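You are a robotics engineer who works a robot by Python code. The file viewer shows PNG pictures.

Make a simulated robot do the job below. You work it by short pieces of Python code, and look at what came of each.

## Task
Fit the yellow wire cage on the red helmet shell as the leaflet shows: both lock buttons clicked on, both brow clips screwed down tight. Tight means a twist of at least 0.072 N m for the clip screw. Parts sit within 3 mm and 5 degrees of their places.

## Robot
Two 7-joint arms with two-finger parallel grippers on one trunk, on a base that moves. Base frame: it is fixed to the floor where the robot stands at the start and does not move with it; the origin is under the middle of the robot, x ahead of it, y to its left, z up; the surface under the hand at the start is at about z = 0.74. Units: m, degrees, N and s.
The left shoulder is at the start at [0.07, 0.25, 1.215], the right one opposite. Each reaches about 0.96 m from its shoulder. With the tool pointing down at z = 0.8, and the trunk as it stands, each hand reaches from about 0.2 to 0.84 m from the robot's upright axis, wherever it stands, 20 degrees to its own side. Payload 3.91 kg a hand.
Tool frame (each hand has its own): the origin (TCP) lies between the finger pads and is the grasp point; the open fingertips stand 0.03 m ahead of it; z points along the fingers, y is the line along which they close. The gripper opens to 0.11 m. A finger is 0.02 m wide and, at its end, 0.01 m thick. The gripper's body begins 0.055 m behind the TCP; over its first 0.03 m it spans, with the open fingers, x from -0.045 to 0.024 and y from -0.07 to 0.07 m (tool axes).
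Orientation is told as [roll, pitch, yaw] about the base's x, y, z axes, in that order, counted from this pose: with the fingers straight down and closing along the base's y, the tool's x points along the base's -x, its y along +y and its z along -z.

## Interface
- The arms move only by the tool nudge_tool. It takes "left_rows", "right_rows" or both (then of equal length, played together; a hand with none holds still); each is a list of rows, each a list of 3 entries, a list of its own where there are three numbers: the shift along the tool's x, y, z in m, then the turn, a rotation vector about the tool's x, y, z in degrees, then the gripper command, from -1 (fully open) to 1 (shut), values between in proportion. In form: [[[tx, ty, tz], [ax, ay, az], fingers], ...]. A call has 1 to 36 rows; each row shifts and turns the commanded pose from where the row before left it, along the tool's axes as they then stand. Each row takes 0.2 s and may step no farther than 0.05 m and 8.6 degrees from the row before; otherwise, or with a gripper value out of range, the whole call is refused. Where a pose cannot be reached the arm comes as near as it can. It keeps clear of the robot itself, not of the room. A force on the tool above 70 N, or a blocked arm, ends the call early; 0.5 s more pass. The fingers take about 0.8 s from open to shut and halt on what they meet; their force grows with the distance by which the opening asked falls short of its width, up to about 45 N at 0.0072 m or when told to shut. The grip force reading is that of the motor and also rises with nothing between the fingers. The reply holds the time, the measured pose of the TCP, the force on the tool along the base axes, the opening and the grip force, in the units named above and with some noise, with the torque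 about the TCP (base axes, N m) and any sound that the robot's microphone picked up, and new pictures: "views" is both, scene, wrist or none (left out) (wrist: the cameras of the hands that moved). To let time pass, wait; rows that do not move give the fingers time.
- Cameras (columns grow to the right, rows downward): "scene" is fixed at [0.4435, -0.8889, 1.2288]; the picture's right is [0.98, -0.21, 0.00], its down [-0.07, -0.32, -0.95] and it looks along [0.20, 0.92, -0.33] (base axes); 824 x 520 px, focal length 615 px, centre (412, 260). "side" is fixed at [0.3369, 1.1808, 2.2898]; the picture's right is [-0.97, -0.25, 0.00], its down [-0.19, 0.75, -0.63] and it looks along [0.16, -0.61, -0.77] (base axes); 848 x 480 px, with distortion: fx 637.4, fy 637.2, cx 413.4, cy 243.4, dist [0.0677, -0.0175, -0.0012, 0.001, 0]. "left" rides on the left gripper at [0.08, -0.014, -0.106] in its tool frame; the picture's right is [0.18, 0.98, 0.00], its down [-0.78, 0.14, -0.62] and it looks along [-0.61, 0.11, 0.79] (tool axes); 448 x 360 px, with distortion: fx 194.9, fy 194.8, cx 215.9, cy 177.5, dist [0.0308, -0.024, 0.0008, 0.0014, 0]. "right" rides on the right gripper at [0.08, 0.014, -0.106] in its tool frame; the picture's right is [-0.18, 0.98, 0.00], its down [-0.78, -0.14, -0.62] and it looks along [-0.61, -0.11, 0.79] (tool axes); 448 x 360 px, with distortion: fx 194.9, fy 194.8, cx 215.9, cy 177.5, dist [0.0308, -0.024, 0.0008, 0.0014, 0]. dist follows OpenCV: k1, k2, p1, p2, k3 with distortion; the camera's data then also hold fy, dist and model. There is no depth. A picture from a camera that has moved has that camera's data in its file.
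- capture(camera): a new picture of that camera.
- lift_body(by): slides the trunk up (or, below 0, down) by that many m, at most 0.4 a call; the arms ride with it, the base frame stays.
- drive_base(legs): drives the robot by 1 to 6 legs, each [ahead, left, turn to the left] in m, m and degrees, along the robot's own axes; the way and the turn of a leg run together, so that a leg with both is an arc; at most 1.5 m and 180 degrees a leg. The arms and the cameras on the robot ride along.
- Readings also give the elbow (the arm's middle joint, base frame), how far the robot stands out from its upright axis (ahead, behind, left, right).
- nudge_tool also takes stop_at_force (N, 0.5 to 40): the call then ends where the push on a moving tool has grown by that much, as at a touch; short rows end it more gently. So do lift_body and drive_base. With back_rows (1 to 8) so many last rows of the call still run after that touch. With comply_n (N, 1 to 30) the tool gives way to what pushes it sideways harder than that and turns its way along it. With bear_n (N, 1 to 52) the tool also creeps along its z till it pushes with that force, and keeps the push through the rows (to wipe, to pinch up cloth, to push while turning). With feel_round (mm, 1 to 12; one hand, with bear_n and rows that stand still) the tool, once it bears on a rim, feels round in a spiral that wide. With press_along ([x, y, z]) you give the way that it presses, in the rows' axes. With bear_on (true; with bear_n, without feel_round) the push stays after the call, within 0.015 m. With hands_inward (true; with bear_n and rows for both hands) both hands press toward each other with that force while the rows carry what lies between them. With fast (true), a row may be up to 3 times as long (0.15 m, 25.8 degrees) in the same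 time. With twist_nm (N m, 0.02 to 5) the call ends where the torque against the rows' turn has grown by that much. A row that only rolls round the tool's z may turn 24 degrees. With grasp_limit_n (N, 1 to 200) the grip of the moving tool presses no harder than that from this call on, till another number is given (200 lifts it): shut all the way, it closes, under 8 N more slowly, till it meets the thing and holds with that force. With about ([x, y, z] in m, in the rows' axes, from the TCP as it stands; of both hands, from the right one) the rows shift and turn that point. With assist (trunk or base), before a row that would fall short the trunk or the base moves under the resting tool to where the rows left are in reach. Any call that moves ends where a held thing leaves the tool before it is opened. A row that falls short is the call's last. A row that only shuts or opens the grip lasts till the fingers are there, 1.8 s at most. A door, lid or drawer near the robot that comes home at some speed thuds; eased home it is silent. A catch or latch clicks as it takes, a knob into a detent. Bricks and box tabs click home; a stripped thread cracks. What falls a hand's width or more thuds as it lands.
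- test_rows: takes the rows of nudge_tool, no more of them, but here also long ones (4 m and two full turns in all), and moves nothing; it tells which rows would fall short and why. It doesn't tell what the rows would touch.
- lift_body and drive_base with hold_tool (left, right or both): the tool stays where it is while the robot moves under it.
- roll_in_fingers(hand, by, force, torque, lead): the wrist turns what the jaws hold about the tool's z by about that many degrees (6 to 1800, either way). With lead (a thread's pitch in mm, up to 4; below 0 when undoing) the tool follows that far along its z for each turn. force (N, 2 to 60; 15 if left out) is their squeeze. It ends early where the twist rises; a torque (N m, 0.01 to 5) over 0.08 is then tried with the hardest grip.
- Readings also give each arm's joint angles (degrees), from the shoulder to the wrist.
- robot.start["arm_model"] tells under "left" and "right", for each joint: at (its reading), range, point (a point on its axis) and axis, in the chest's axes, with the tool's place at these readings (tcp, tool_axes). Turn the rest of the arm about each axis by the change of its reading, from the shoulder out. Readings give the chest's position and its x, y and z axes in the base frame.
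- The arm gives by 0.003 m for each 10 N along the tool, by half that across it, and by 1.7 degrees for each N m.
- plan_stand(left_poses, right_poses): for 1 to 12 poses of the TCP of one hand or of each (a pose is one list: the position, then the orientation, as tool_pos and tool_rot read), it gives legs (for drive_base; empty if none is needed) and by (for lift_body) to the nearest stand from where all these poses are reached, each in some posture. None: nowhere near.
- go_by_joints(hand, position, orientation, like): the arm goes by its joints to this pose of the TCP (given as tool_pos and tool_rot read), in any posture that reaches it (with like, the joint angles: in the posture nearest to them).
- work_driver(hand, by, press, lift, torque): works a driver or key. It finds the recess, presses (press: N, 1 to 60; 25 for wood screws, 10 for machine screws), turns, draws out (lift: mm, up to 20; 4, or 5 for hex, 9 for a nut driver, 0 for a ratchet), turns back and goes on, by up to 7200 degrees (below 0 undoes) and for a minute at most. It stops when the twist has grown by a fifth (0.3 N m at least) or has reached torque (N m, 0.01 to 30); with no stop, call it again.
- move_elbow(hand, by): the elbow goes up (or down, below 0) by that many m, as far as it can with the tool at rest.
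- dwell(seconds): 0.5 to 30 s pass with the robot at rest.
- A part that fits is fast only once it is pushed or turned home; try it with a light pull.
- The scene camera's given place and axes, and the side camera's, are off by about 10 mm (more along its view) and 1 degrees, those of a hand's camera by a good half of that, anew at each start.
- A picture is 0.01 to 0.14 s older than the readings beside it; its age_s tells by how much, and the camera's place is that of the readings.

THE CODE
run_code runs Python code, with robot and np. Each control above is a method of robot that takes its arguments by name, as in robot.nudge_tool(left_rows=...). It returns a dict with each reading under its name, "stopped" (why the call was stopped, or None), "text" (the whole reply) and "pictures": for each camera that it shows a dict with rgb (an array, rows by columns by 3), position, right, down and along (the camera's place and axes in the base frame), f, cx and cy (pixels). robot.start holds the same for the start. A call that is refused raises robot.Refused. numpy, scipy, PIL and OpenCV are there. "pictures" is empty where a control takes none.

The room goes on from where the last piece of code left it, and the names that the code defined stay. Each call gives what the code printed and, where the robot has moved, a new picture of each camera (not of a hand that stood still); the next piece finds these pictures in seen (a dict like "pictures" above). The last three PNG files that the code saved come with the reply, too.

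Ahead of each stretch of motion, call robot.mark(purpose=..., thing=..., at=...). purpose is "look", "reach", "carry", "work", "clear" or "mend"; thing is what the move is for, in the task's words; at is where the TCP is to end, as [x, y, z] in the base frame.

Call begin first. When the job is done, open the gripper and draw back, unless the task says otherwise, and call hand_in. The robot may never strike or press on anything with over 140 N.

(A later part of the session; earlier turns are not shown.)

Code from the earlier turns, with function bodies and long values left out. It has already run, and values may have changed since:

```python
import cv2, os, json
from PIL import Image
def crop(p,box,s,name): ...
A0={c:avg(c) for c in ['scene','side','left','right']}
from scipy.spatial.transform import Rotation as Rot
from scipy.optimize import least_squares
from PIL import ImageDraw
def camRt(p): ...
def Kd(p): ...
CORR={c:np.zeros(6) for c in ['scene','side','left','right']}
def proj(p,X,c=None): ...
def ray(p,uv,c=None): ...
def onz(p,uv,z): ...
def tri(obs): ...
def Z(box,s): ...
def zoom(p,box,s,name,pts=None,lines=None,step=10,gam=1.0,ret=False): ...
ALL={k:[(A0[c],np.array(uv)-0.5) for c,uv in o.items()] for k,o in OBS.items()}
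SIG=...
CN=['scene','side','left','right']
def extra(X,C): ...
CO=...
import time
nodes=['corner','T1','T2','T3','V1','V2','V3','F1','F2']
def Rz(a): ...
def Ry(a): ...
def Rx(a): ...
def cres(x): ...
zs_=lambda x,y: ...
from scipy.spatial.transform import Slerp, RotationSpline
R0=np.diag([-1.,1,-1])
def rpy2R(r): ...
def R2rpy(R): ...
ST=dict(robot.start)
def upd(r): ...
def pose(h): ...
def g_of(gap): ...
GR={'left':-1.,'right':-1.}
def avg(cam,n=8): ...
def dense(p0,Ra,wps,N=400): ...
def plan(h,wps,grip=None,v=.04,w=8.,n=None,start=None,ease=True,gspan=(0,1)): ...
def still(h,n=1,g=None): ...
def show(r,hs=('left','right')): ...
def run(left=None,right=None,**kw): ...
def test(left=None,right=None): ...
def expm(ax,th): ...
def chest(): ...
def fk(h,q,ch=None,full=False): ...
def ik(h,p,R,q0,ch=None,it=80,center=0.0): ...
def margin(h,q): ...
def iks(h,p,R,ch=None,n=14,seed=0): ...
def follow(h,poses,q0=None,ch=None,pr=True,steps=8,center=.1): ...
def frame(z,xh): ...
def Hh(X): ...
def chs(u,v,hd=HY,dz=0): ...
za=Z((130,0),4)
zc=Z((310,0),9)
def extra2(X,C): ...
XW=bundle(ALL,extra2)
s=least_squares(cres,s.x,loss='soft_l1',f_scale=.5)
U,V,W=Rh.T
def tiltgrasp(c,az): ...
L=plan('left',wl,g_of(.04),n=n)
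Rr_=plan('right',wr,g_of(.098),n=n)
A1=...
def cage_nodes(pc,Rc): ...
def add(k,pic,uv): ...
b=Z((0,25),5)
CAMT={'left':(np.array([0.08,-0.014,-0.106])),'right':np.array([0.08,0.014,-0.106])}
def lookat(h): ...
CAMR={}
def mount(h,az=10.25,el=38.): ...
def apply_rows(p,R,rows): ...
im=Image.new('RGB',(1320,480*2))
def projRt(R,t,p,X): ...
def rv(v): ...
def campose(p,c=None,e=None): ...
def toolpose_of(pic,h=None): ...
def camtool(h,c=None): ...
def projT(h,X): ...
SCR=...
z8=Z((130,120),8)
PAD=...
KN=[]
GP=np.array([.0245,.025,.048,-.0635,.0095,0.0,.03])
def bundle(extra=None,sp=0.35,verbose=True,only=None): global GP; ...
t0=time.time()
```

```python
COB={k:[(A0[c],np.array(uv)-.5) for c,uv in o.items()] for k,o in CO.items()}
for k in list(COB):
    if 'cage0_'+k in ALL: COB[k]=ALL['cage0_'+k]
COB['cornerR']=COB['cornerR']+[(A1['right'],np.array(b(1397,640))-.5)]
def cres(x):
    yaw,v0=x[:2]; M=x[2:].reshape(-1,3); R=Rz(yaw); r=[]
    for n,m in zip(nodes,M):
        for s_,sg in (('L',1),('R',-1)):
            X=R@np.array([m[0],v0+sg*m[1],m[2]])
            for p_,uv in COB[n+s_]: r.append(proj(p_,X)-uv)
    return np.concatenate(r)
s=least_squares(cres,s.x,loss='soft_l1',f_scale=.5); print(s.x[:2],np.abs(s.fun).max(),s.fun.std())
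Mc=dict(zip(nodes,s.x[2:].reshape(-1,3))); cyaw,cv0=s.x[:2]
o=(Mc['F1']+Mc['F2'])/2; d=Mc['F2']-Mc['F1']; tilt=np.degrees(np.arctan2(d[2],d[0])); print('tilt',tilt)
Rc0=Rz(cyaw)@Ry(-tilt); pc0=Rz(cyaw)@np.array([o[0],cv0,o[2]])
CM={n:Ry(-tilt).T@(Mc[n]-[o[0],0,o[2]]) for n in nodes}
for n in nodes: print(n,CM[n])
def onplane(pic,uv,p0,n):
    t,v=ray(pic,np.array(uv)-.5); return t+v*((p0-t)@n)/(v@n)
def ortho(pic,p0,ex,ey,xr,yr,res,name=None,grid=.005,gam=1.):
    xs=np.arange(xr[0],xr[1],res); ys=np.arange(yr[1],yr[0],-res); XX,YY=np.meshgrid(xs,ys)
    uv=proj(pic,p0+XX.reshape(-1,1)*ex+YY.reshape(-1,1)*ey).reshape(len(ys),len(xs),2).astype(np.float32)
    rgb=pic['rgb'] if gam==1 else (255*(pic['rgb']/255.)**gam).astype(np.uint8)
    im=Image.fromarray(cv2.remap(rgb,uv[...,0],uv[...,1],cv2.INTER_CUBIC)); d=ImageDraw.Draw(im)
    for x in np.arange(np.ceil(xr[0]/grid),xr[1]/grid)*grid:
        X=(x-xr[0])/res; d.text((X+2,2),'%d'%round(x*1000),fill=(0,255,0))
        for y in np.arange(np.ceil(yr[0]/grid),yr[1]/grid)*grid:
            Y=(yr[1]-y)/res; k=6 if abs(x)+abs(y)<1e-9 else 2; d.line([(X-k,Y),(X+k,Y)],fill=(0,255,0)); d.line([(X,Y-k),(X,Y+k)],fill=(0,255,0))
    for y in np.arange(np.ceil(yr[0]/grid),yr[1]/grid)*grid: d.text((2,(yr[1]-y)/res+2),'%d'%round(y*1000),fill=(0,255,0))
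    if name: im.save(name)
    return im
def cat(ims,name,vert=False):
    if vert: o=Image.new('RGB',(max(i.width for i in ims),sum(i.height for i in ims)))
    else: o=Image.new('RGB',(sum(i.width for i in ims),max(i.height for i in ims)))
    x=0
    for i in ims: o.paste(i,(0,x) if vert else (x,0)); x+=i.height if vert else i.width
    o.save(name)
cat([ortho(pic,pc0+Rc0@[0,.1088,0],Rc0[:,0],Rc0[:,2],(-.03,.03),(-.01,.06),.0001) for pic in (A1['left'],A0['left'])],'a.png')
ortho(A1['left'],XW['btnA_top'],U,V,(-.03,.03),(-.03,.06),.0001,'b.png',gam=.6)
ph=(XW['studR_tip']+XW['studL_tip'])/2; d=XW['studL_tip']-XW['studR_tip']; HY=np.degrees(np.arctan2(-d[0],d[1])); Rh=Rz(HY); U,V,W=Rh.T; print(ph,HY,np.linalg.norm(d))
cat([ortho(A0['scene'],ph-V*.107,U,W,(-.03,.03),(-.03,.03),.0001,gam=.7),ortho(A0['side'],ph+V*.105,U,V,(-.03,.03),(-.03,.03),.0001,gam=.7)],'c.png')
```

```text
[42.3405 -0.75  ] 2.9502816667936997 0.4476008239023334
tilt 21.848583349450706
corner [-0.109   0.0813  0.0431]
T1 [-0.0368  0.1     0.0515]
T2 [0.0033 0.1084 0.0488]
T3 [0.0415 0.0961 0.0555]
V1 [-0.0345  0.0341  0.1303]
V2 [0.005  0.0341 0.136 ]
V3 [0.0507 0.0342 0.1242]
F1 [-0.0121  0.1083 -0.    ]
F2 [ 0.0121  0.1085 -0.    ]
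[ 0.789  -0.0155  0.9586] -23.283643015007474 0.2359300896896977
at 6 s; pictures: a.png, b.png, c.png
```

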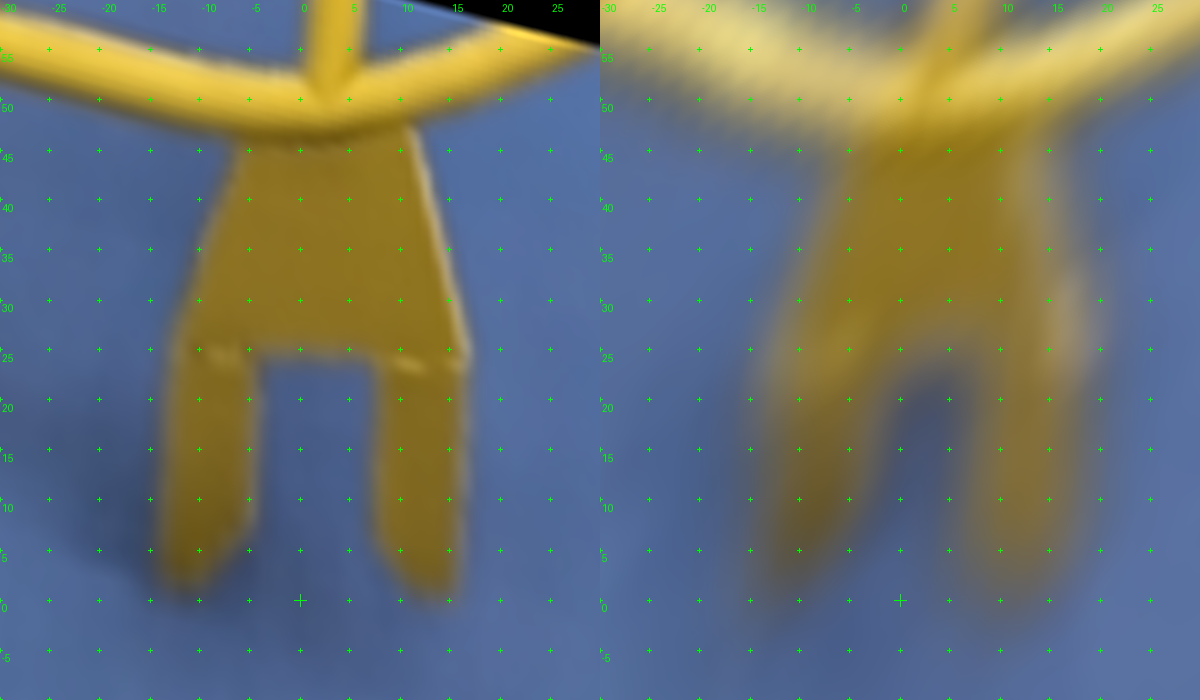

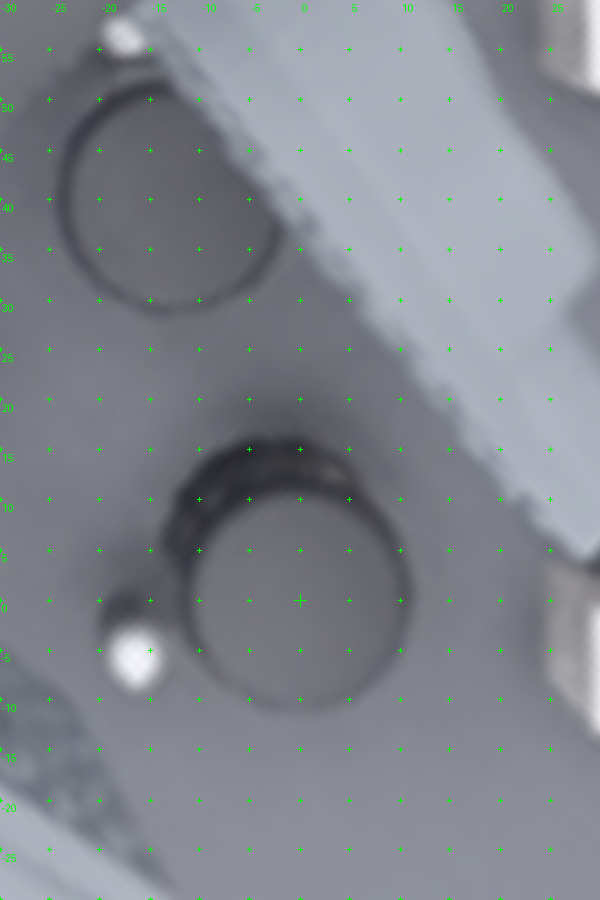

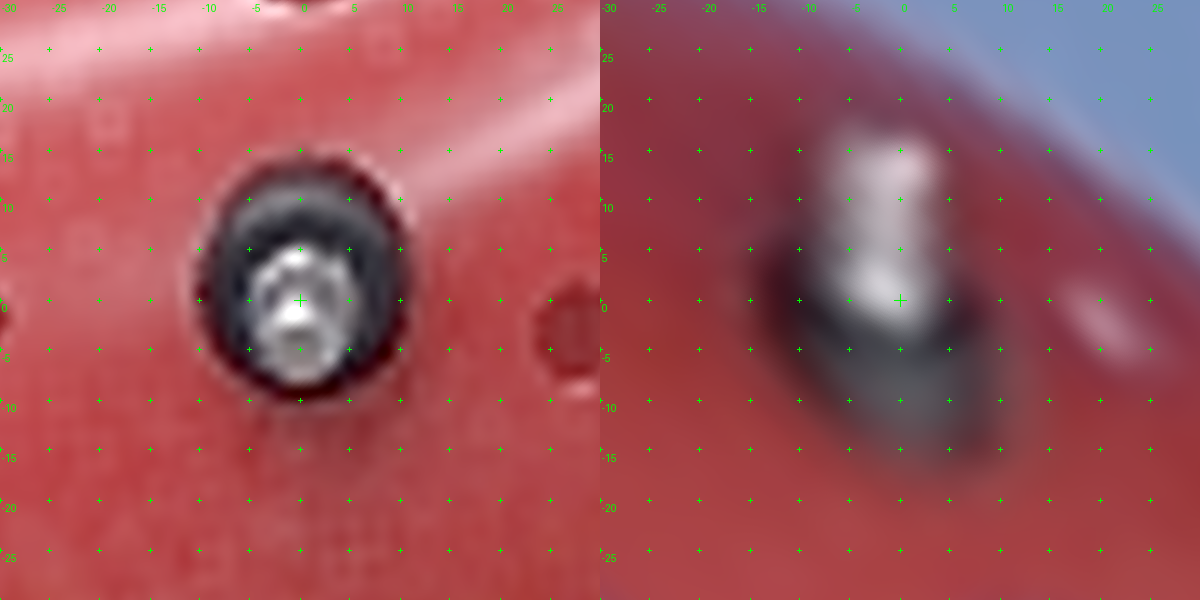

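```python
ZT=.7452
def setpose(h,p,R): ST[h+'_tool_pos']=np.array(p).tolist(); ST[h+'_tool_rot']=R2rpy(R).tolist()
for h in ('left','right'): setpose(h,*toolpose_of(A1[h]))
print(pose('left')[0],pose('right')[0])
pb,Rb=tiltgrasp(XW['btnB_top'],-50)
gl=np.array([-.0147,0,.1335+.012]); pg=pc0+Rc0@gl; Rg=Rc0@R0@Rz(180)
print(pb,pg)
n=7
L=plan('left',[(pb+W*.018,Rb),(pb,Rb)],g_of(.034),n=n,gspan=(0,.5)); Rr_=plan('right',[(pg,Rg)],g_of(.09),n=n,gspan=(.6,1))
r=robot.test_rows(left_rows=L,right_rows=Rr_); print(r['text'])
if 'every row' in r['text']:
    robot.mark(purpose='reach',thing='yellow wire cage and left lock button',at=pg.tolist())
    r=run(L,Rr_)
    A2={c:avg(c) for c in CN}
    for h in ('left','right'): pt,Rt=toolpose_of(A2[h]); print(pt,R2rpy(Rt))
    zoom(A2['left'],(140,100,300,220),8,'a.png',pts=projT('left',np.array([Rb.T@(XW['btnB_top']-pb)])))
    zoom(A2['right'],(60,20,380,240),4,'b.png',pts=projT('right',np.array([Rg.T@(X-pg) for X in cage_nodes(pc0,Rc0).values()])))
    zoom(A2['scene'],(300,350,400,450),10,'c.png')
```

```text
[ 0.502  -0.165   0.8068] [ 0.6822 -0.393   0.9281]
[ 0.5094 -0.1395  0.7731] [ 0.6981 -0.3785  0.8718]
every row is in reach
t 7.7 stopped: None
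  left [0.5096, -0.141, 0.7751] [0.5, 55.3, 107.4] F [0.3, 0.9, -0.1] T [0.0, 0.0, -0.02] gap 0.034 gf 0.1 q [50.5, 18.5, -90.9, 91.5, -137.3, 23.6, 10.7]
  right [0.6981, -0.3757, 0.8724] [0.1, 21.8, -137.6] F [1.0, 0.3, -0.4] T [0.01, 0.0, 0.04] gap 0.0896 gf 0.0 q [51.1, 49.1, -52.3, 79.1, -107.0, 70.6, -22.3]
  | left joints allow a turn about the tool's z of: [220.0, -210.0]
  | right joints allow a turn about the tool's z of: [200.0, -150.0]
[ 0.5101 -0.1409  0.7739] [  0.3558  55.2286 107.2826]
[ 0.698  -0.3758  0.8709] [   0.0683   21.8388 -137.5344]
at 8 s; pictures: scene, right, left, side, a.png, b.png, c.png
```

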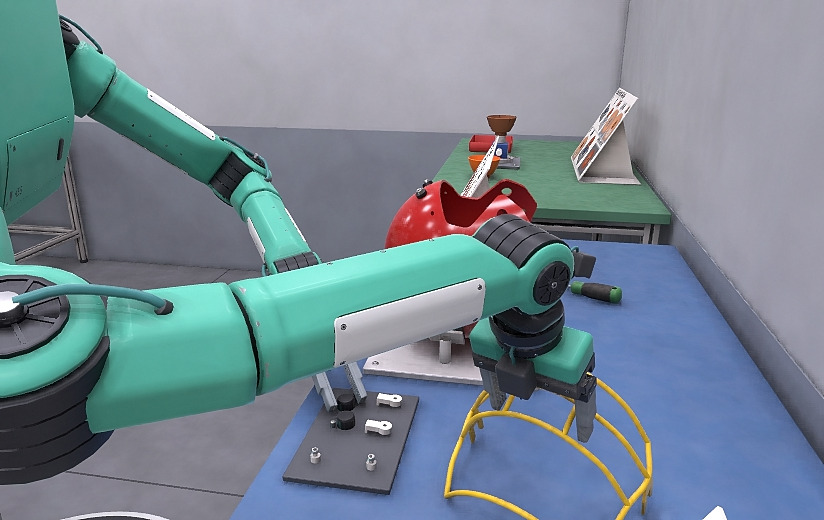

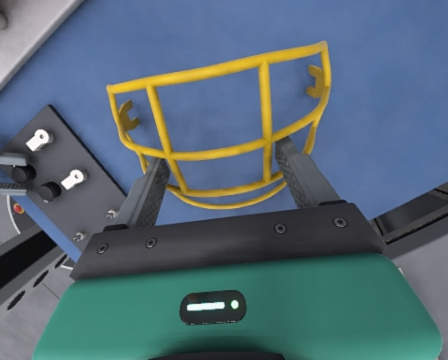

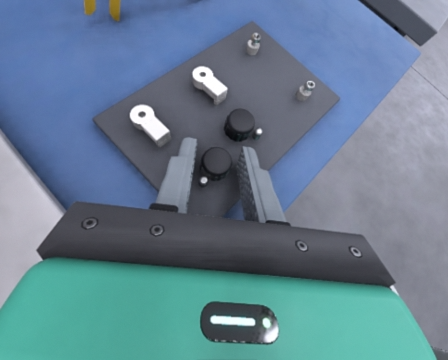

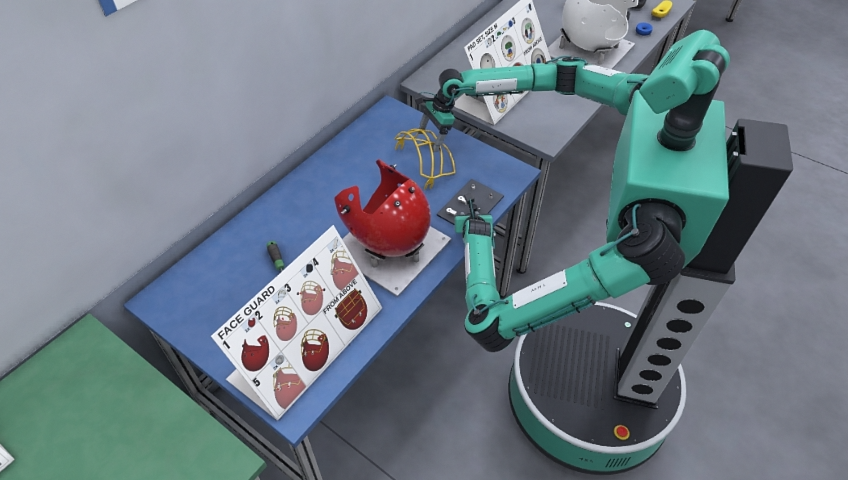

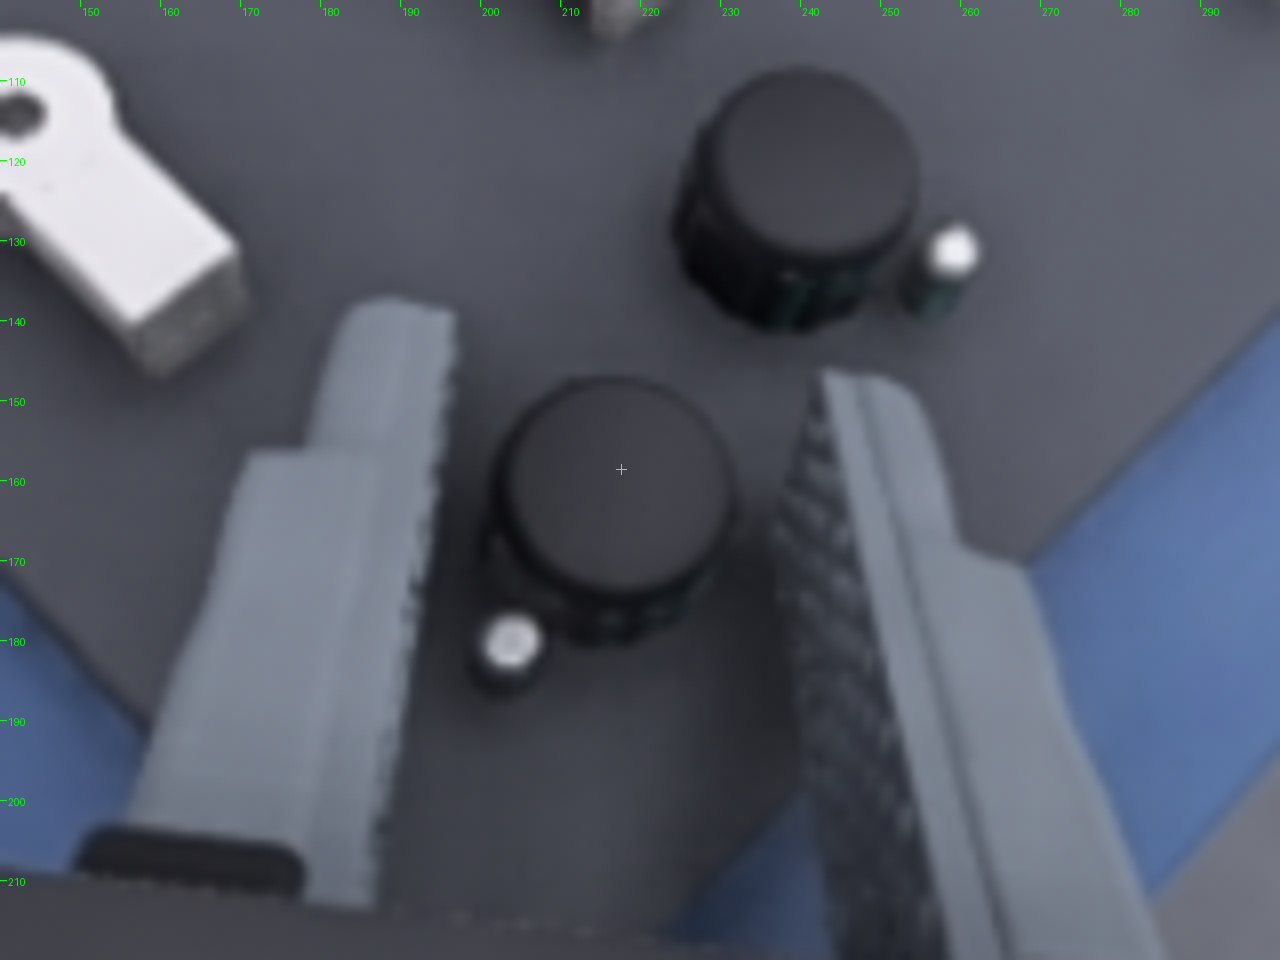

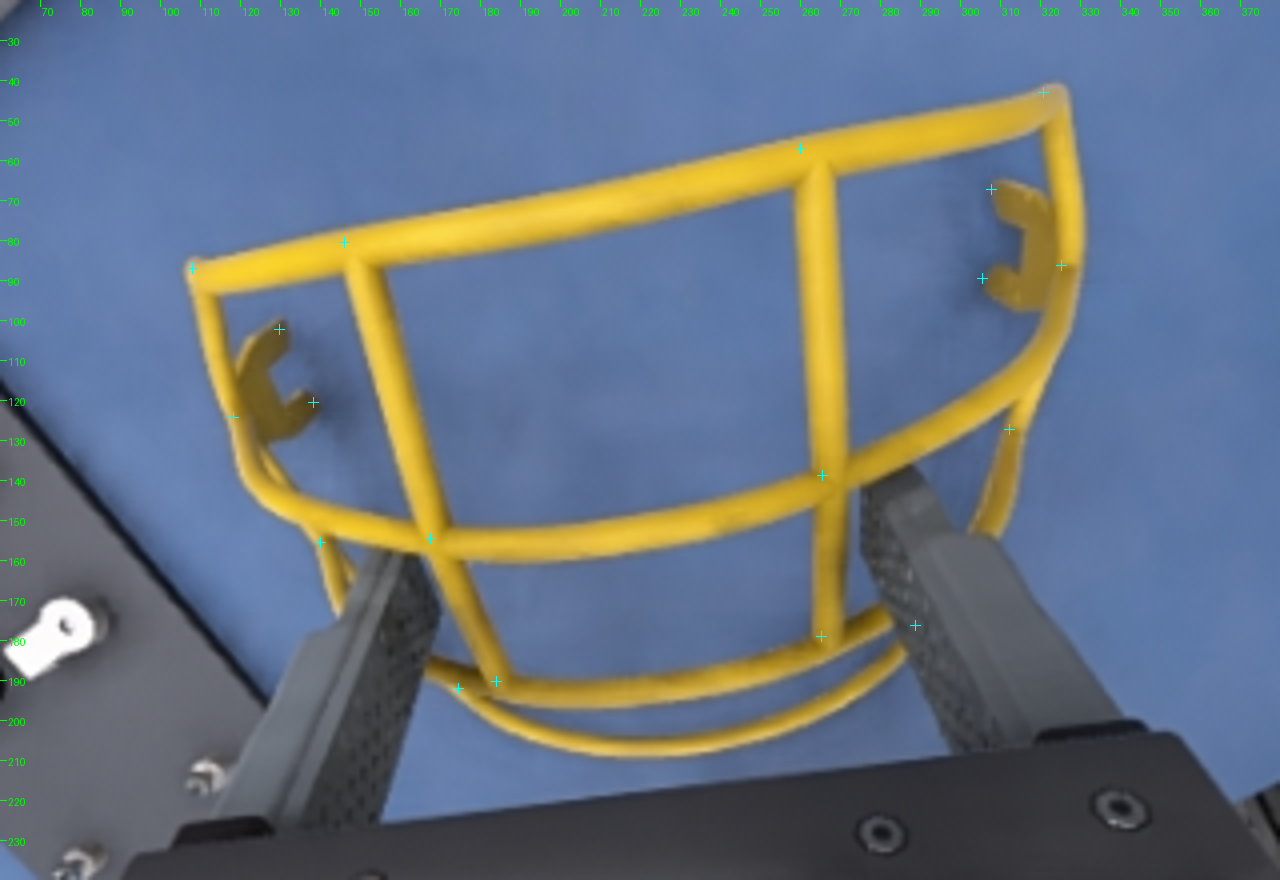

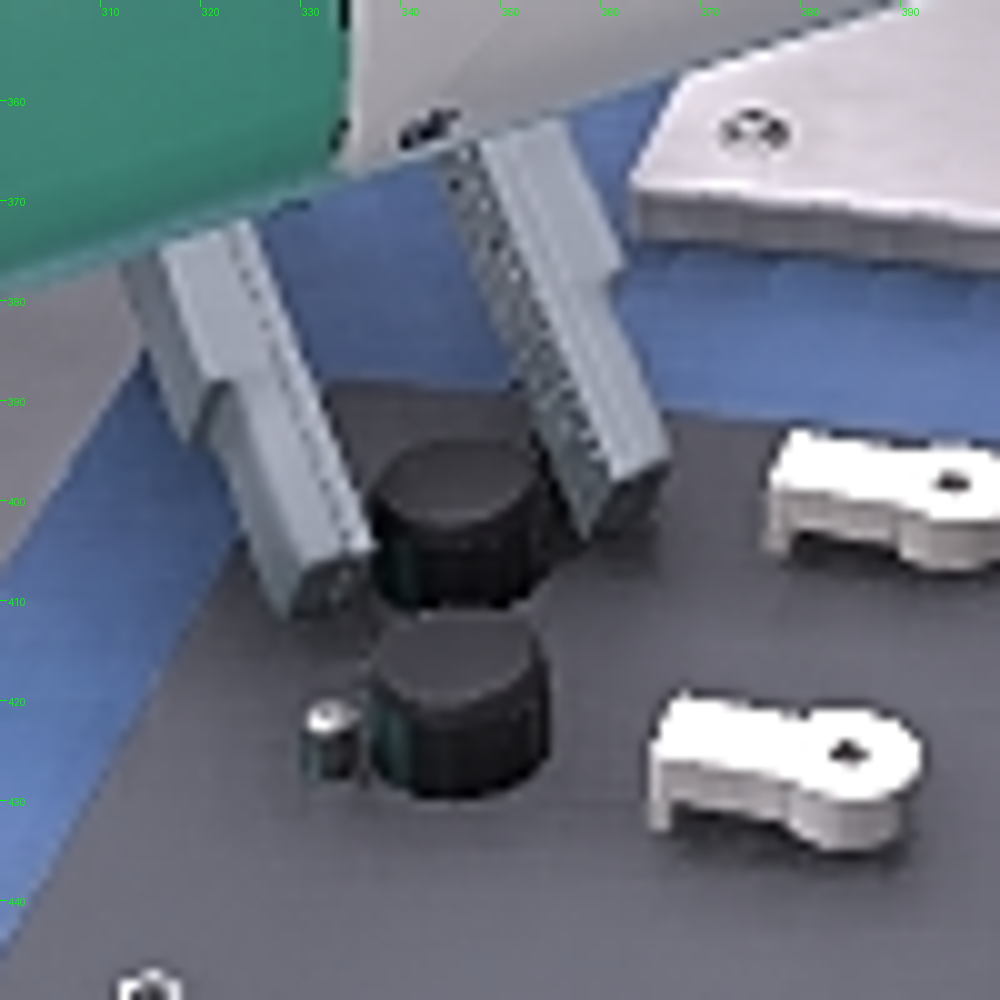

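```python
CMD={}
# commanded poses: start pose + all rows so far
CMD['left']=(np.array([.5108,-.1415,.7737]),rpy2R([.2,55.1,107.1])); CMD['right']=(np.array([.6984,-.3757,.8702]),rpy2R([.1,21.85,-137.4]))
LOG=[]
def pose(h): return CMD[h]
def meas(h): return np.array(ST[h+'_tool_pos'],float),rpy2R(ST[h+'_tool_rot'])
def run(left=None,right=None,**kw):
    a={}
    if left is not None: a['left_rows']=left
    if right is not None: a['right_rows']=right
    r=upd(robot.nudge_tool(**a,**kw)); hs=[]
    for h,rows in (('left',left),('right',right)):
        if rows is None: continue
        GR[h]=rows[-1][2]; hs.append(h)
        CMD[h]=apply_rows(*CMD[h],rows)
    show(r,hs)
    for h in hs:
        pm_,Rm_=meas(h); print('  ',h,'meas-cmd mm',((pm_-CMD[h][0])*1e3).round(1),'deg',np.degrees(Rot.from_matrix(Rm_@CMD[h][1].T).as_rotvec()).round(2))
        if r['stopped'] or any(k in kw for k in ('bear_n','comply_n','feel_round')): CMD[h]=(pm_,Rm_); print('   (cmd reset)')
    LOG.append(r['text']); return r
vdir=Rc0[:,1]; dv=-((toolpose_of(A2['right'])[0]-pg)@vdir)
Rr_=[[ (CMD['right'][1].T@(vdir*dv)).tolist(),[0,0,0],g_of(.08)]]+still('right',3,1.)
L=still('left',1,g_of(.027))+still('left',3,1.)
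print(dv)
r=run(L,Rr_)
A3={c:avg(c) for c in CN}
zoom(A3['left'],(140,100,300,220),8,'a.png')
zoom(A3['right'],(60,20,380,240),4,'b.png',pts=projT('right',np.array([Rg.T@(X-pg) for X in cage_nodes(pc0,Rc0).values()])))
for h in ('left','right'): pt,Rt=toolpose_of(A3[h]); print(pt,R2rpy(Rt))
```

```text
-0.0021208855339673897
t 8.7 stopped: None
  left [0.5096, -0.1414, 0.7752] [0.3, 55.2, 107.4] F [0.5, -0.4, 0.5] T [0.02, 0.02, 0.02] gap 0.0241 gf 44.9 q [50.5, 18.4, -90.9, 91.5, -137.3, 23.7, 10.7]
  right [0.6988, -0.3788, 0.8716] [0.0, 21.9, -137.6] F [-0.1, 1.6, 1.0] T [0.19, 0.01, 0.01] gap 0.0736 gf 45.1 q [51.1, 49.0, -52.3, 78.6, -106.9, 70.6, -22.6]
  | left joints allow a turn about the tool's z of: [220.0, -210.0]
  | right joints allow a turn about the tool's z of: [200.0, -150.0]
   left meas-cmd mm [-1.2  0.1  1.5] deg [-0.11  0.02  0.22]
   right meas-cmd mm [-1.  -1.5  1.4] deg [ 0.1   0.03 -0.16]
[ 0.5097 -0.1411  0.7722] [  0.2809  55.1586 107.2835]
[ 0.6984 -0.3785  0.871 ] [  -0.0646   21.9483 -137.5829]
at 9 s; pictures: scene, right, left, side, a.png, b.png
```

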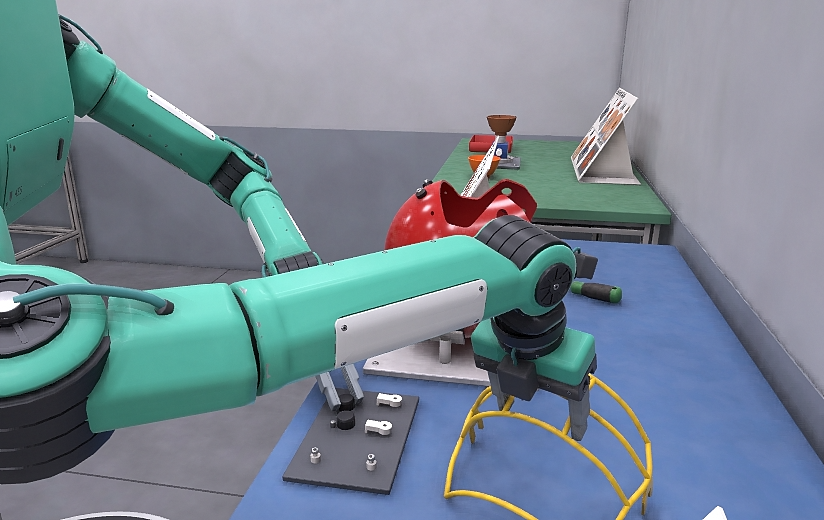

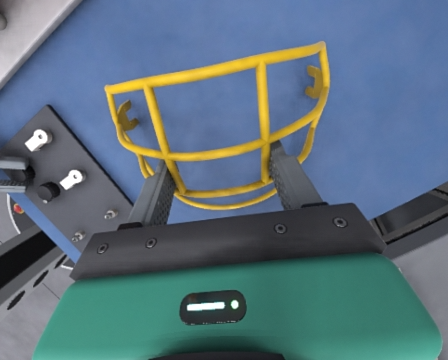

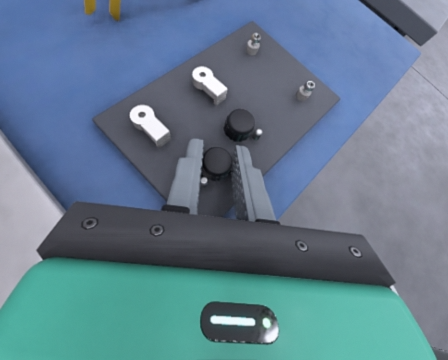

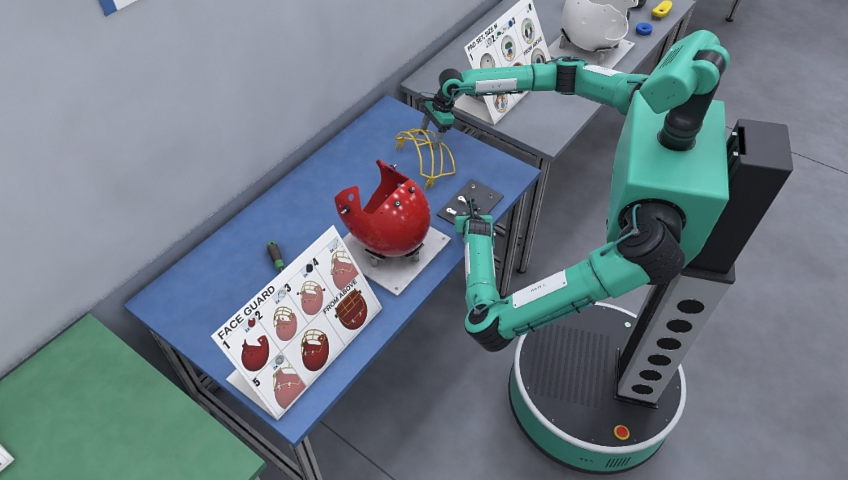

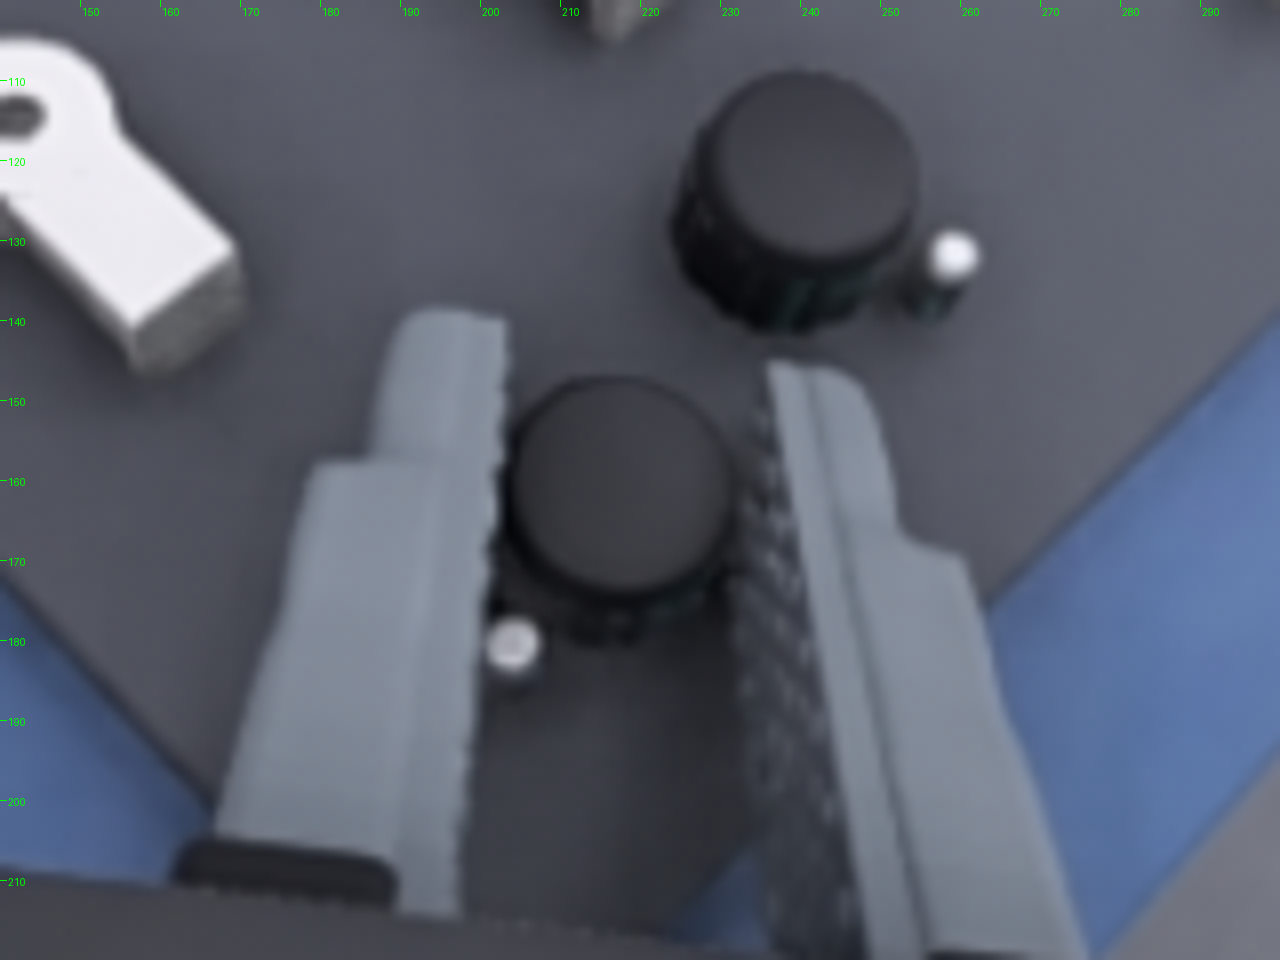

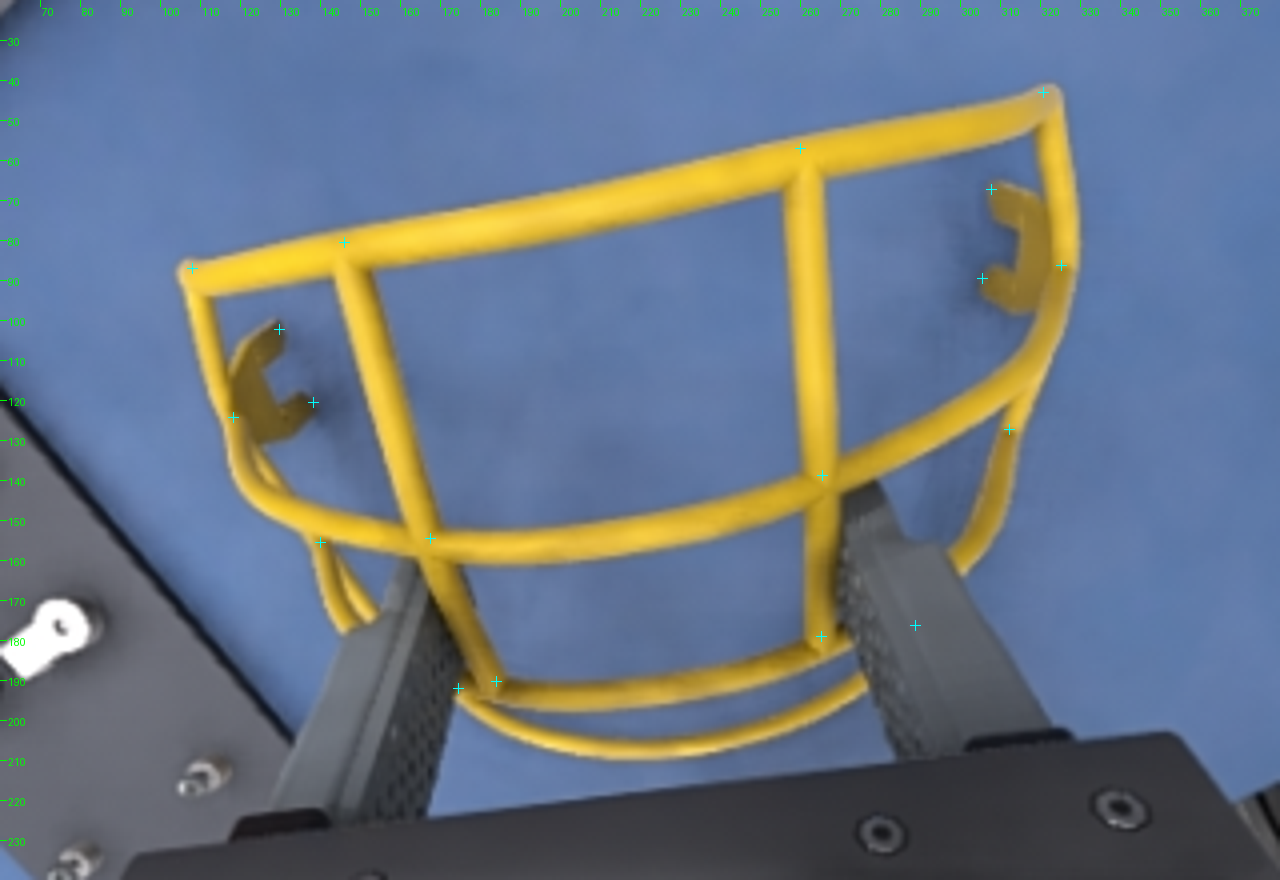

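```python
# button in left tool frame
pL,RL=np.array([.5098,-.1412,.7740]),rpy2R([.3,55.2,107.3])
BL_axis=RL.T@(-W); BL_base=RL.T@(np.array([*XW['btnB_top'][:2],ZT])-pL); print(BL_axis,BL_base)
def btnpose(base_pt,a_dir,b_dir,axisT,baseT):
    # tool pose such that the button axis is a_dir, the tool leans along b_dir
    bT=np.array([0,0,1.])-axisT*axisT[2]; bT/=np.linalg.norm(bT)
    Mt=np.array([axisT,bT,np.cross(axisT,bT)]).T; Mw=np.array([a_dir,b_dir,np.cross(a_dir,b_dir)]).T
    R=Mw@Mt.T; return base_pt-R@baseT,R
def leanb(d): return -W*np.cos(np.radians(d))-U*np.sin(np.radians(d))
pLs,RLs=btnpose(ph+V*.111,-V,leanb(20),BL_axis,BL_base); print(pLs,R2rpy(RLs))
st2=chs(-.63,-.06,HY); print(st2)
for q in iks('left',pLs,RLs,st2): print(q.round(0),round(margin('left',q)))
# pre-drive equivalents
T2p,T2R=st2; T2p=T2p*[1,1,0]
def predrive(p,R): return T2R.T@(p-T2p),T2R.T@R
pLw=pLs+V*.07+W*.085
pLw0,RLw0=predrive(pLw,RLs)
pm=ph+Rh@(gl-[.0018,0,.019]); Rm=Rh@R0@Rz(180)
pRw0,RRw0=predrive(pm+W*.095,Rm); print(pLw0,R2rpy(RLw0),pRw0,R2rpy(RRw0))
pl,Rl=pose('left')
for sg in (1,-1):
    zt=[np.array([.2,-.6,-.8]),np.array([.1,-.5,-.85])]
    R1=frame(zt[0],Rl[:,0])@Rz(sg*50); R2_=frame(zt[1],Rl[:,0])@Rz(sg*115)
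    wl=[(pl+W*.04,Rl),(np.array([.47,-.08,.96]),R1),(np.array([.50,.12,1.07]),R2_),(pLw0,RLw0)]
    print(sg); follow('left',wl)
```

```text
[-0.8211 -0.003   0.5707] [-0.0145 -0.0001  0.0297]
[0.8494 0.1108 0.9738] [-24.0258 -32.3466 -99.6867]
(array([0.1866, 0.1785, 1.2152]), array([[ 0.9186,  0.3953,  0.    ],
       [-0.3953,  0.9186, -0.    ],
       [-0.    ,  0.    ,  1.    ]]))
[ 84.  41. -95.  76. -52.  77. 123.] 38
[106. -22. 135.  76.  77.  95.  53.] 1
[ 69.  40. -69.  76. 112. -88. -50.] 27
[ 105.  -22.  133.   76. -102.  -96. -127.] 1
[0.6355 0.2698 1.0588] [-24.0258 -32.3466 -76.403 ] [0.6135 0.06   1.1801] [   0.    0. -180.]
1
   [ 0.511 -0.142  0.814] [  0.  55. 107.] [  41.   18.  -75.   95. -132.   36.   -4.] worst 0.0001 margin 32 elbow [0.33 0.35 0.93]
   [ 0.47 -0.08  0.96] [-31.  23.  51.] [  68.   25.  -84.  117. -123.   60.  -29.] worst 0.0 margin 27 elbow [0.42 0.4  1.08]
   [0.5  0.12 1.07] [-29. -11.  -7.] [  84.   52.  -80.  122.  -85.   66. -122.] worst 0.0 margin 22 elbow [0.33 0.55 1.19]
   [0.636 0.27  1.059] [-24. -32. -76.] [  52.   32.  -22.  102.  -80.  115. -172.] worst 0.2822 margin 0 elbow [0.35 0.46 1.02]
-1
   [ 0.511 -0.142  0.814] [  0.  55. 107.] [  41.   18.  -75.   95. -132.   36.   -4.] worst 0.0001 margin 32 elbow [0.33 0.35 0.93]
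   [ 0.47 -0.08  0.96] [ 31.  24. 164.] [  52.   21.  -67.  117. -127.   73.   61.] worst 0.0 margin 27 elbow [0.37 0.38 0.99]
   [0.5  0.12 1.07] [  28.  -14. -144.] [ 69.  49. -62. 122. -91.  77. 109.] worst 0.0 margin 22 elbow [0.33 0.54 1.12]
   [0.636 0.27  1.059] [-24. -32. -76.] [ 85.  48. -83.  76. -55.  91. 125.] worst 0.0 margin 24 elbow [0.35 0.53 1.19]
at 9 s; pictures: none, as the robot has not moved
```

```python
def box(x,y,z,n=(3,5,3)):
    return np.array(np.meshgrid(np.linspace(*x,n[0]),np.linspace(*y,n[1]),np.linspace(*z,n[2]))).reshape(3,-1).T
def handpts(h,gap):
    ys=-.0144 if h=='left' else .0144
    F=np.vstack([box((-.01,.01),(s_*gap/2,s_*(gap/2+.011)),(0,.03),(3,2,4)) for s_ in (1,-1)]+[box((-.011,.011),(s_*gap/2,s_*(gap/2+.018)),(-.055,0),(2,2,5)) for s_ in (1,-1)])
    B=np.vstack([box((-.024,.024),(-.07,.07),(-.105,-.055),(3,11,4)),box((-.046,-.024),(-.03,.03),(-.1,-.062)),box((-.036,.036),(-.036,.036),(-.23,-.105),(3,3,7)),box((.07,.11),(ys-.02,ys+.02),(-.135,-.095),(3,3,3)),box((.03,.07),(ys-.005,ys+.005),(-.125,-.115),(3,1,1))])
    return np.vstack([F,B])
def cagepts():
    P=[]
    for sg in (1,-1):
        N={n:CM[n]*[1,sg,1] for n in nodes}
        for a_,b_ in (('corner','T1'),('T1','T2'),('T2','T3'),('T2','F1'),('T2','F2'),('V1','V2'),('V2','V3')): P+=list(np.linspace(N[a_],N[b_],6))
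        for i in '123':
            v_,t_=N['V'+i],N['T'+i]
            for f in np.linspace(0,1,8): q=v_+(t_-v_)*f; q=q+np.array([0,sg*.6,.8])*.012*4*f*(1-f); P.append(q)
            P.append(v_*[1,0,1]+[0,0,.005])
        for f in np.linspace(0,1,8): P.append(np.array([-.112,sg*.081*f,.043+.033*(1-f*f)]))
    return np.array(P)
from scipy.spatial import cKDTree
# shell: rough ellipsoid + flaps; leaflet
hc=np.array([-.078,0,-.062]); hr=np.array([.118,.112,.128])
dirs=np.random.RandomState(0).randn(6000,3); dirs/=np.linalg.norm(dirs,axis=1)[:,None]
sh=hc+dirs*hr; sh=sh[~((sh[:,0]>-.1)&(sh[:,2]>.005))]
flap=np.vstack([box((-.04,.045),(s_*.085,s_*.1),(-.03,.048),(8,2,8)) for s_ in (1,-1)])
SHELL=ph+np.vstack([sh,flap])@Rh.T
LEAF=ph+np.array([[-.193+.154*f,v_,-.216+.256*f] for f in np.linspace(0,1,40) for v_ in np.linspace(.19,.615,50)]+[[-.039+.039*f,.2,.04-.26*f] for f in np.linspace(0,1,30)])@Rh.T
KS,KL=cKDTree(SHELL),cKDTree(LEAF)
def clear(h,p,R,gap,extra_=None):
    P=handpts(h,gap)
    if extra_ is not None: P=np.vstack([P,extra_])
    return p+P@R.T
im=zoom(A0['scene'],(370,160,560,350),5,'a.png',pts=proj(A0['scene'],SHELL[::6])+.5)
CT=(cagepts()-gl)@(R0@Rz(180))
pRw0=pRw0+W*.008
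pr_,Rr=pose('right'); sl=Slerp([0,1],Rot.from_matrix([Rr,RRw0]))
wr=[(pr_+W*.05,Rr),(np.array([.67,-.33,1.06]),sl(.35).as_matrix()),(np.array([.62,-.15,1.17]),sl(.8).as_matrix()),(pRw0,RRw0)]
R1=frame(zt[0],Rl[:,0])@Rz(-50); R2_=frame(zt[1],Rl[:,0])@Rz(-115)
wl=[(pl+W*.04,Rl),(np.array([.47,-.06,.96]),R1),(np.array([.50,.14,1.06]),R2_),(pLw0,RLw0)]
L=plan('left',wl); n=len(L); Rr_=plan('right',wr,n=n); print(n,len(plan('right',wr)))
for i in range(1,n+1,2):
    PL=clear('left',*apply_rows(pl,Rl,L[:i]),.024); PR=clear('right',*apply_rows(pr_,Rr,Rr_[:i]),.074,CT)
    print(i,[round(x,3) for x in (cKDTree(PL).query(PR)[0].min(),KS.query(PL)[0].min(),KS.query(PR)[0].min(),KL.query(PL)[0].min())],end=' ')
r=robot.test_rows(left_rows=L,right_rows=Rr_); print(r['text'])
for f in np.linspace(0,1,9):
    Rb_=Rz(HY*f); pb_=T2p*f
    PL=clear('left',pb_+Rb_@pLw0,Rb_@RLw0,.024); PR=clear('right',pb_+Rb_@pRw0,Rb_@RRw0,.074,CT)
    print(round(f,2),[round(x,3) for x in (KS.query(PL)[0].min(),KS.query(PR)[0].min(),KL.query(PL)[0].min(),KL.query(PR)[0].min())])
```

```text
26 18
1 [np.float64(0.158), np.float64(0.061), np.float64(0.162), np.float64(0.295)] 3 [np.float64(0.166), np.float64(0.061), np.float64(0.154), np.float64(0.31)] 5 [np.float64(0.188), np.float64(0.07), np.float64(0.142), np.float64(0.323)] 7 [np.float64(0.207), np.float64(0.088), np.float64(0.125), np.float64(0.33)] 9 [np.float64(0.203), np.float64(0.106), np.float64(0.107), np.float64(0.317)] 11 [np.float64(0.196), np.float64(0.12), np.float64(0.087), np.float64(0.29)] 13 [np.float64(0.195), np.float64(0.13), np.float64(0.068), np.float64(0.279)] 15 [np.float64(0.194), np.float64(0.135), np.float64(0.052), np.float64(0.279)] 17 [np.float64(0.183), np.float64(0.141), np.float64(0.039), np.float64(0.283)] 19 [np.float64(0.158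), np.float64(0.144), np.float64(0.034), np.float64(0.264)] 21 [np.float64(0.128), np.float64(0.146), np.float64(0.045), np.float64(0.23)] 23 [np.float64(0.1), np.float64(0.147), np.float64(0.069), np.float64(0.203)] 25 [np.float64(0.081), np.float64(0.154), np.float64(0.058), np.float64(0.175)] every row is in reach
0.0 [np.float64(0.157), np.float64(0.054), np.float64(0.168), np.float64(0.187)]
0.12 [np.float64(0.142), np.float64(0.051), np.float64(0.136), np.float64(0.16)]
0.25 [np.float64(0.13), np.float64(0.055), np.float64(0.107), np.float64(0.137)]
0.38 [np.float64(0.123), np.float64(0.042), np.float64(0.08), np.float64(0.116)]
0.5 [np.float64(0.109), np.float64(0.036), np.float64(0.064), np.float64(0.099)]
0.62 [np.float64(0.098), np.float64(0.036), np.float64(0.038), np.float64(0.09)]
0.75 [np.float64(0.094), np.float64(0.036), np.float64(0.024), np.float64(0.089)]
0.88 [np.float64(0.091), np.float64(0.037), np.float64(0.033), np.float64(0.092)]
1.0 [np.float64(0.089), np.float64(0.037), np.float64(0.041), np.float64(0.096)]
at 9 s; pictures: scene, side, a.png
```

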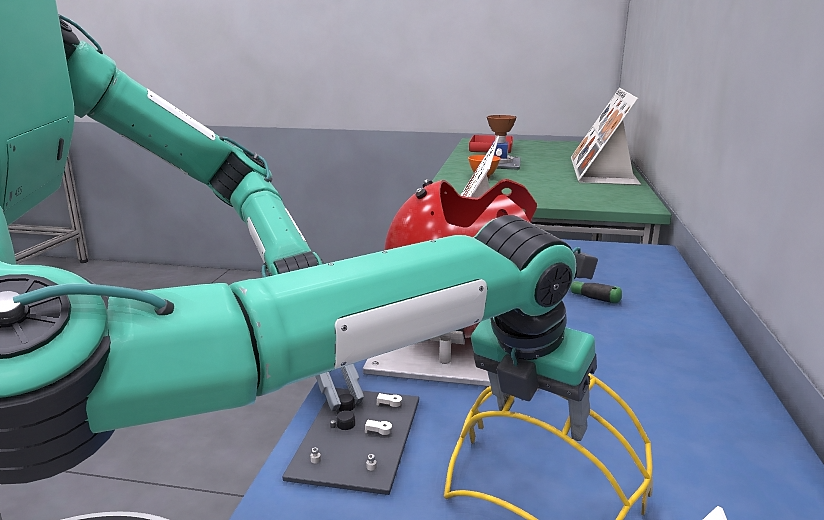

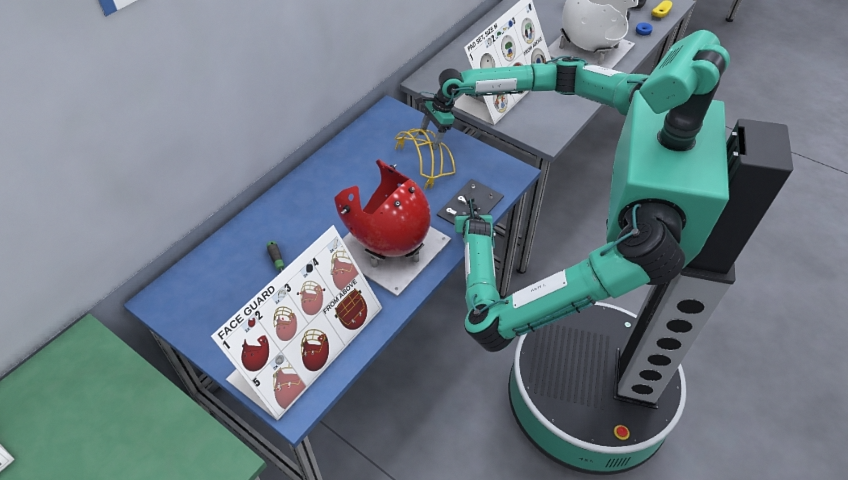

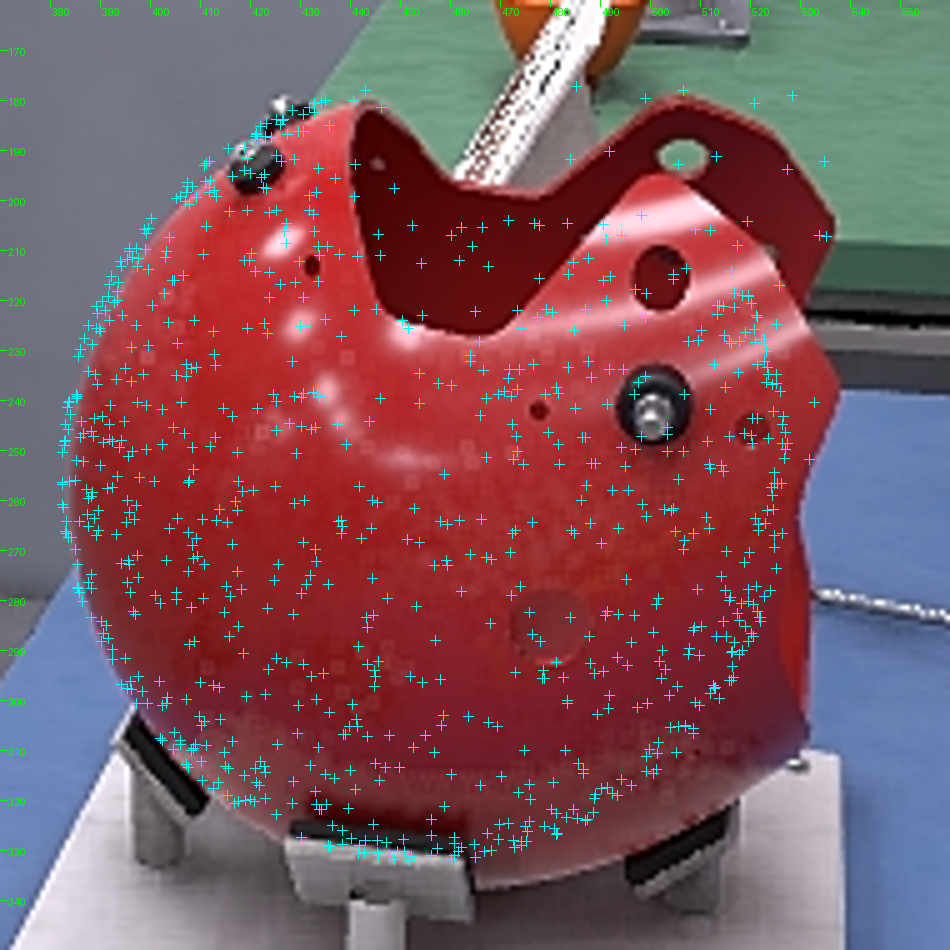

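```python
pLw0=pLw0+W*.015
wl[-1]=(pLw0,RLw0); wl[-2]=(np.array([.50,.14,1.07]),R2_)
wr[2]=(np.array([.615,-.16,1.175]),wr[2][1])
L=plan('left',wl); n=len(L); Rr_=plan('right',wr,n=n)
robot.mark(purpose='carry',thing='yellow wire cage (right hand) and left lock button (left hand)',at=pRw0.tolist())
r=run(L,Rr_)
A4={c:avg(c) for c in CN}
zoom(A4['left'],(140,100,300,220),8,'a.png')
zoom(A4['right'],(60,20,380,240),4,'b.png',pts=projT('right',np.array([Rg.T@(X-pg) for X in cage_nodes(pc0,Rc0).values()])))
print(ST['chest position'],ST['robot x, y, heading'],ST['stands out'])
```

```text
t 15.1 stopped: None
  left [0.637, 0.2712, 1.0745] [-23.9, -32.3, -76.6] F [-0.7, -0.3, 0.0] T [0.0, 0.01, 0.03] gap 0.0241 gf 44.6 q [68.6, 43.3, -51.7, 77.3, -70.4, 104.3, 133.5]
  right [0.6133, 0.0598, 1.1872] [0.0, -0.1, 179.9] F [-0.3, 0.0, -3.0] T [0.01, 0.02, -0.02] gap 0.0736 gf 45.3 q [101.1, 6.1, -80.8, 73.6, -82.2, 102.7, 69.4]
  | left joints allow a turn about the tool's z of: [300.0, -40.0]
  | right joints allow a turn about the tool's z of: [100.0, -240.0]
   left meas-cmd mm [1.5 1.4 0.7] deg [ 0.07 -0.09 -0.13]
   right meas-cmd mm [-0.2 -0.2 -0.9] deg [ 0.   0.1 -0.1]
[0.0059, 0.0012, 1.2134] [0.0007, -0.0009, 0.2] [0.751, 0.29, 0.598, 0.346]
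at 15 s; pictures: scene, right, left, side, a.png, b.png
```

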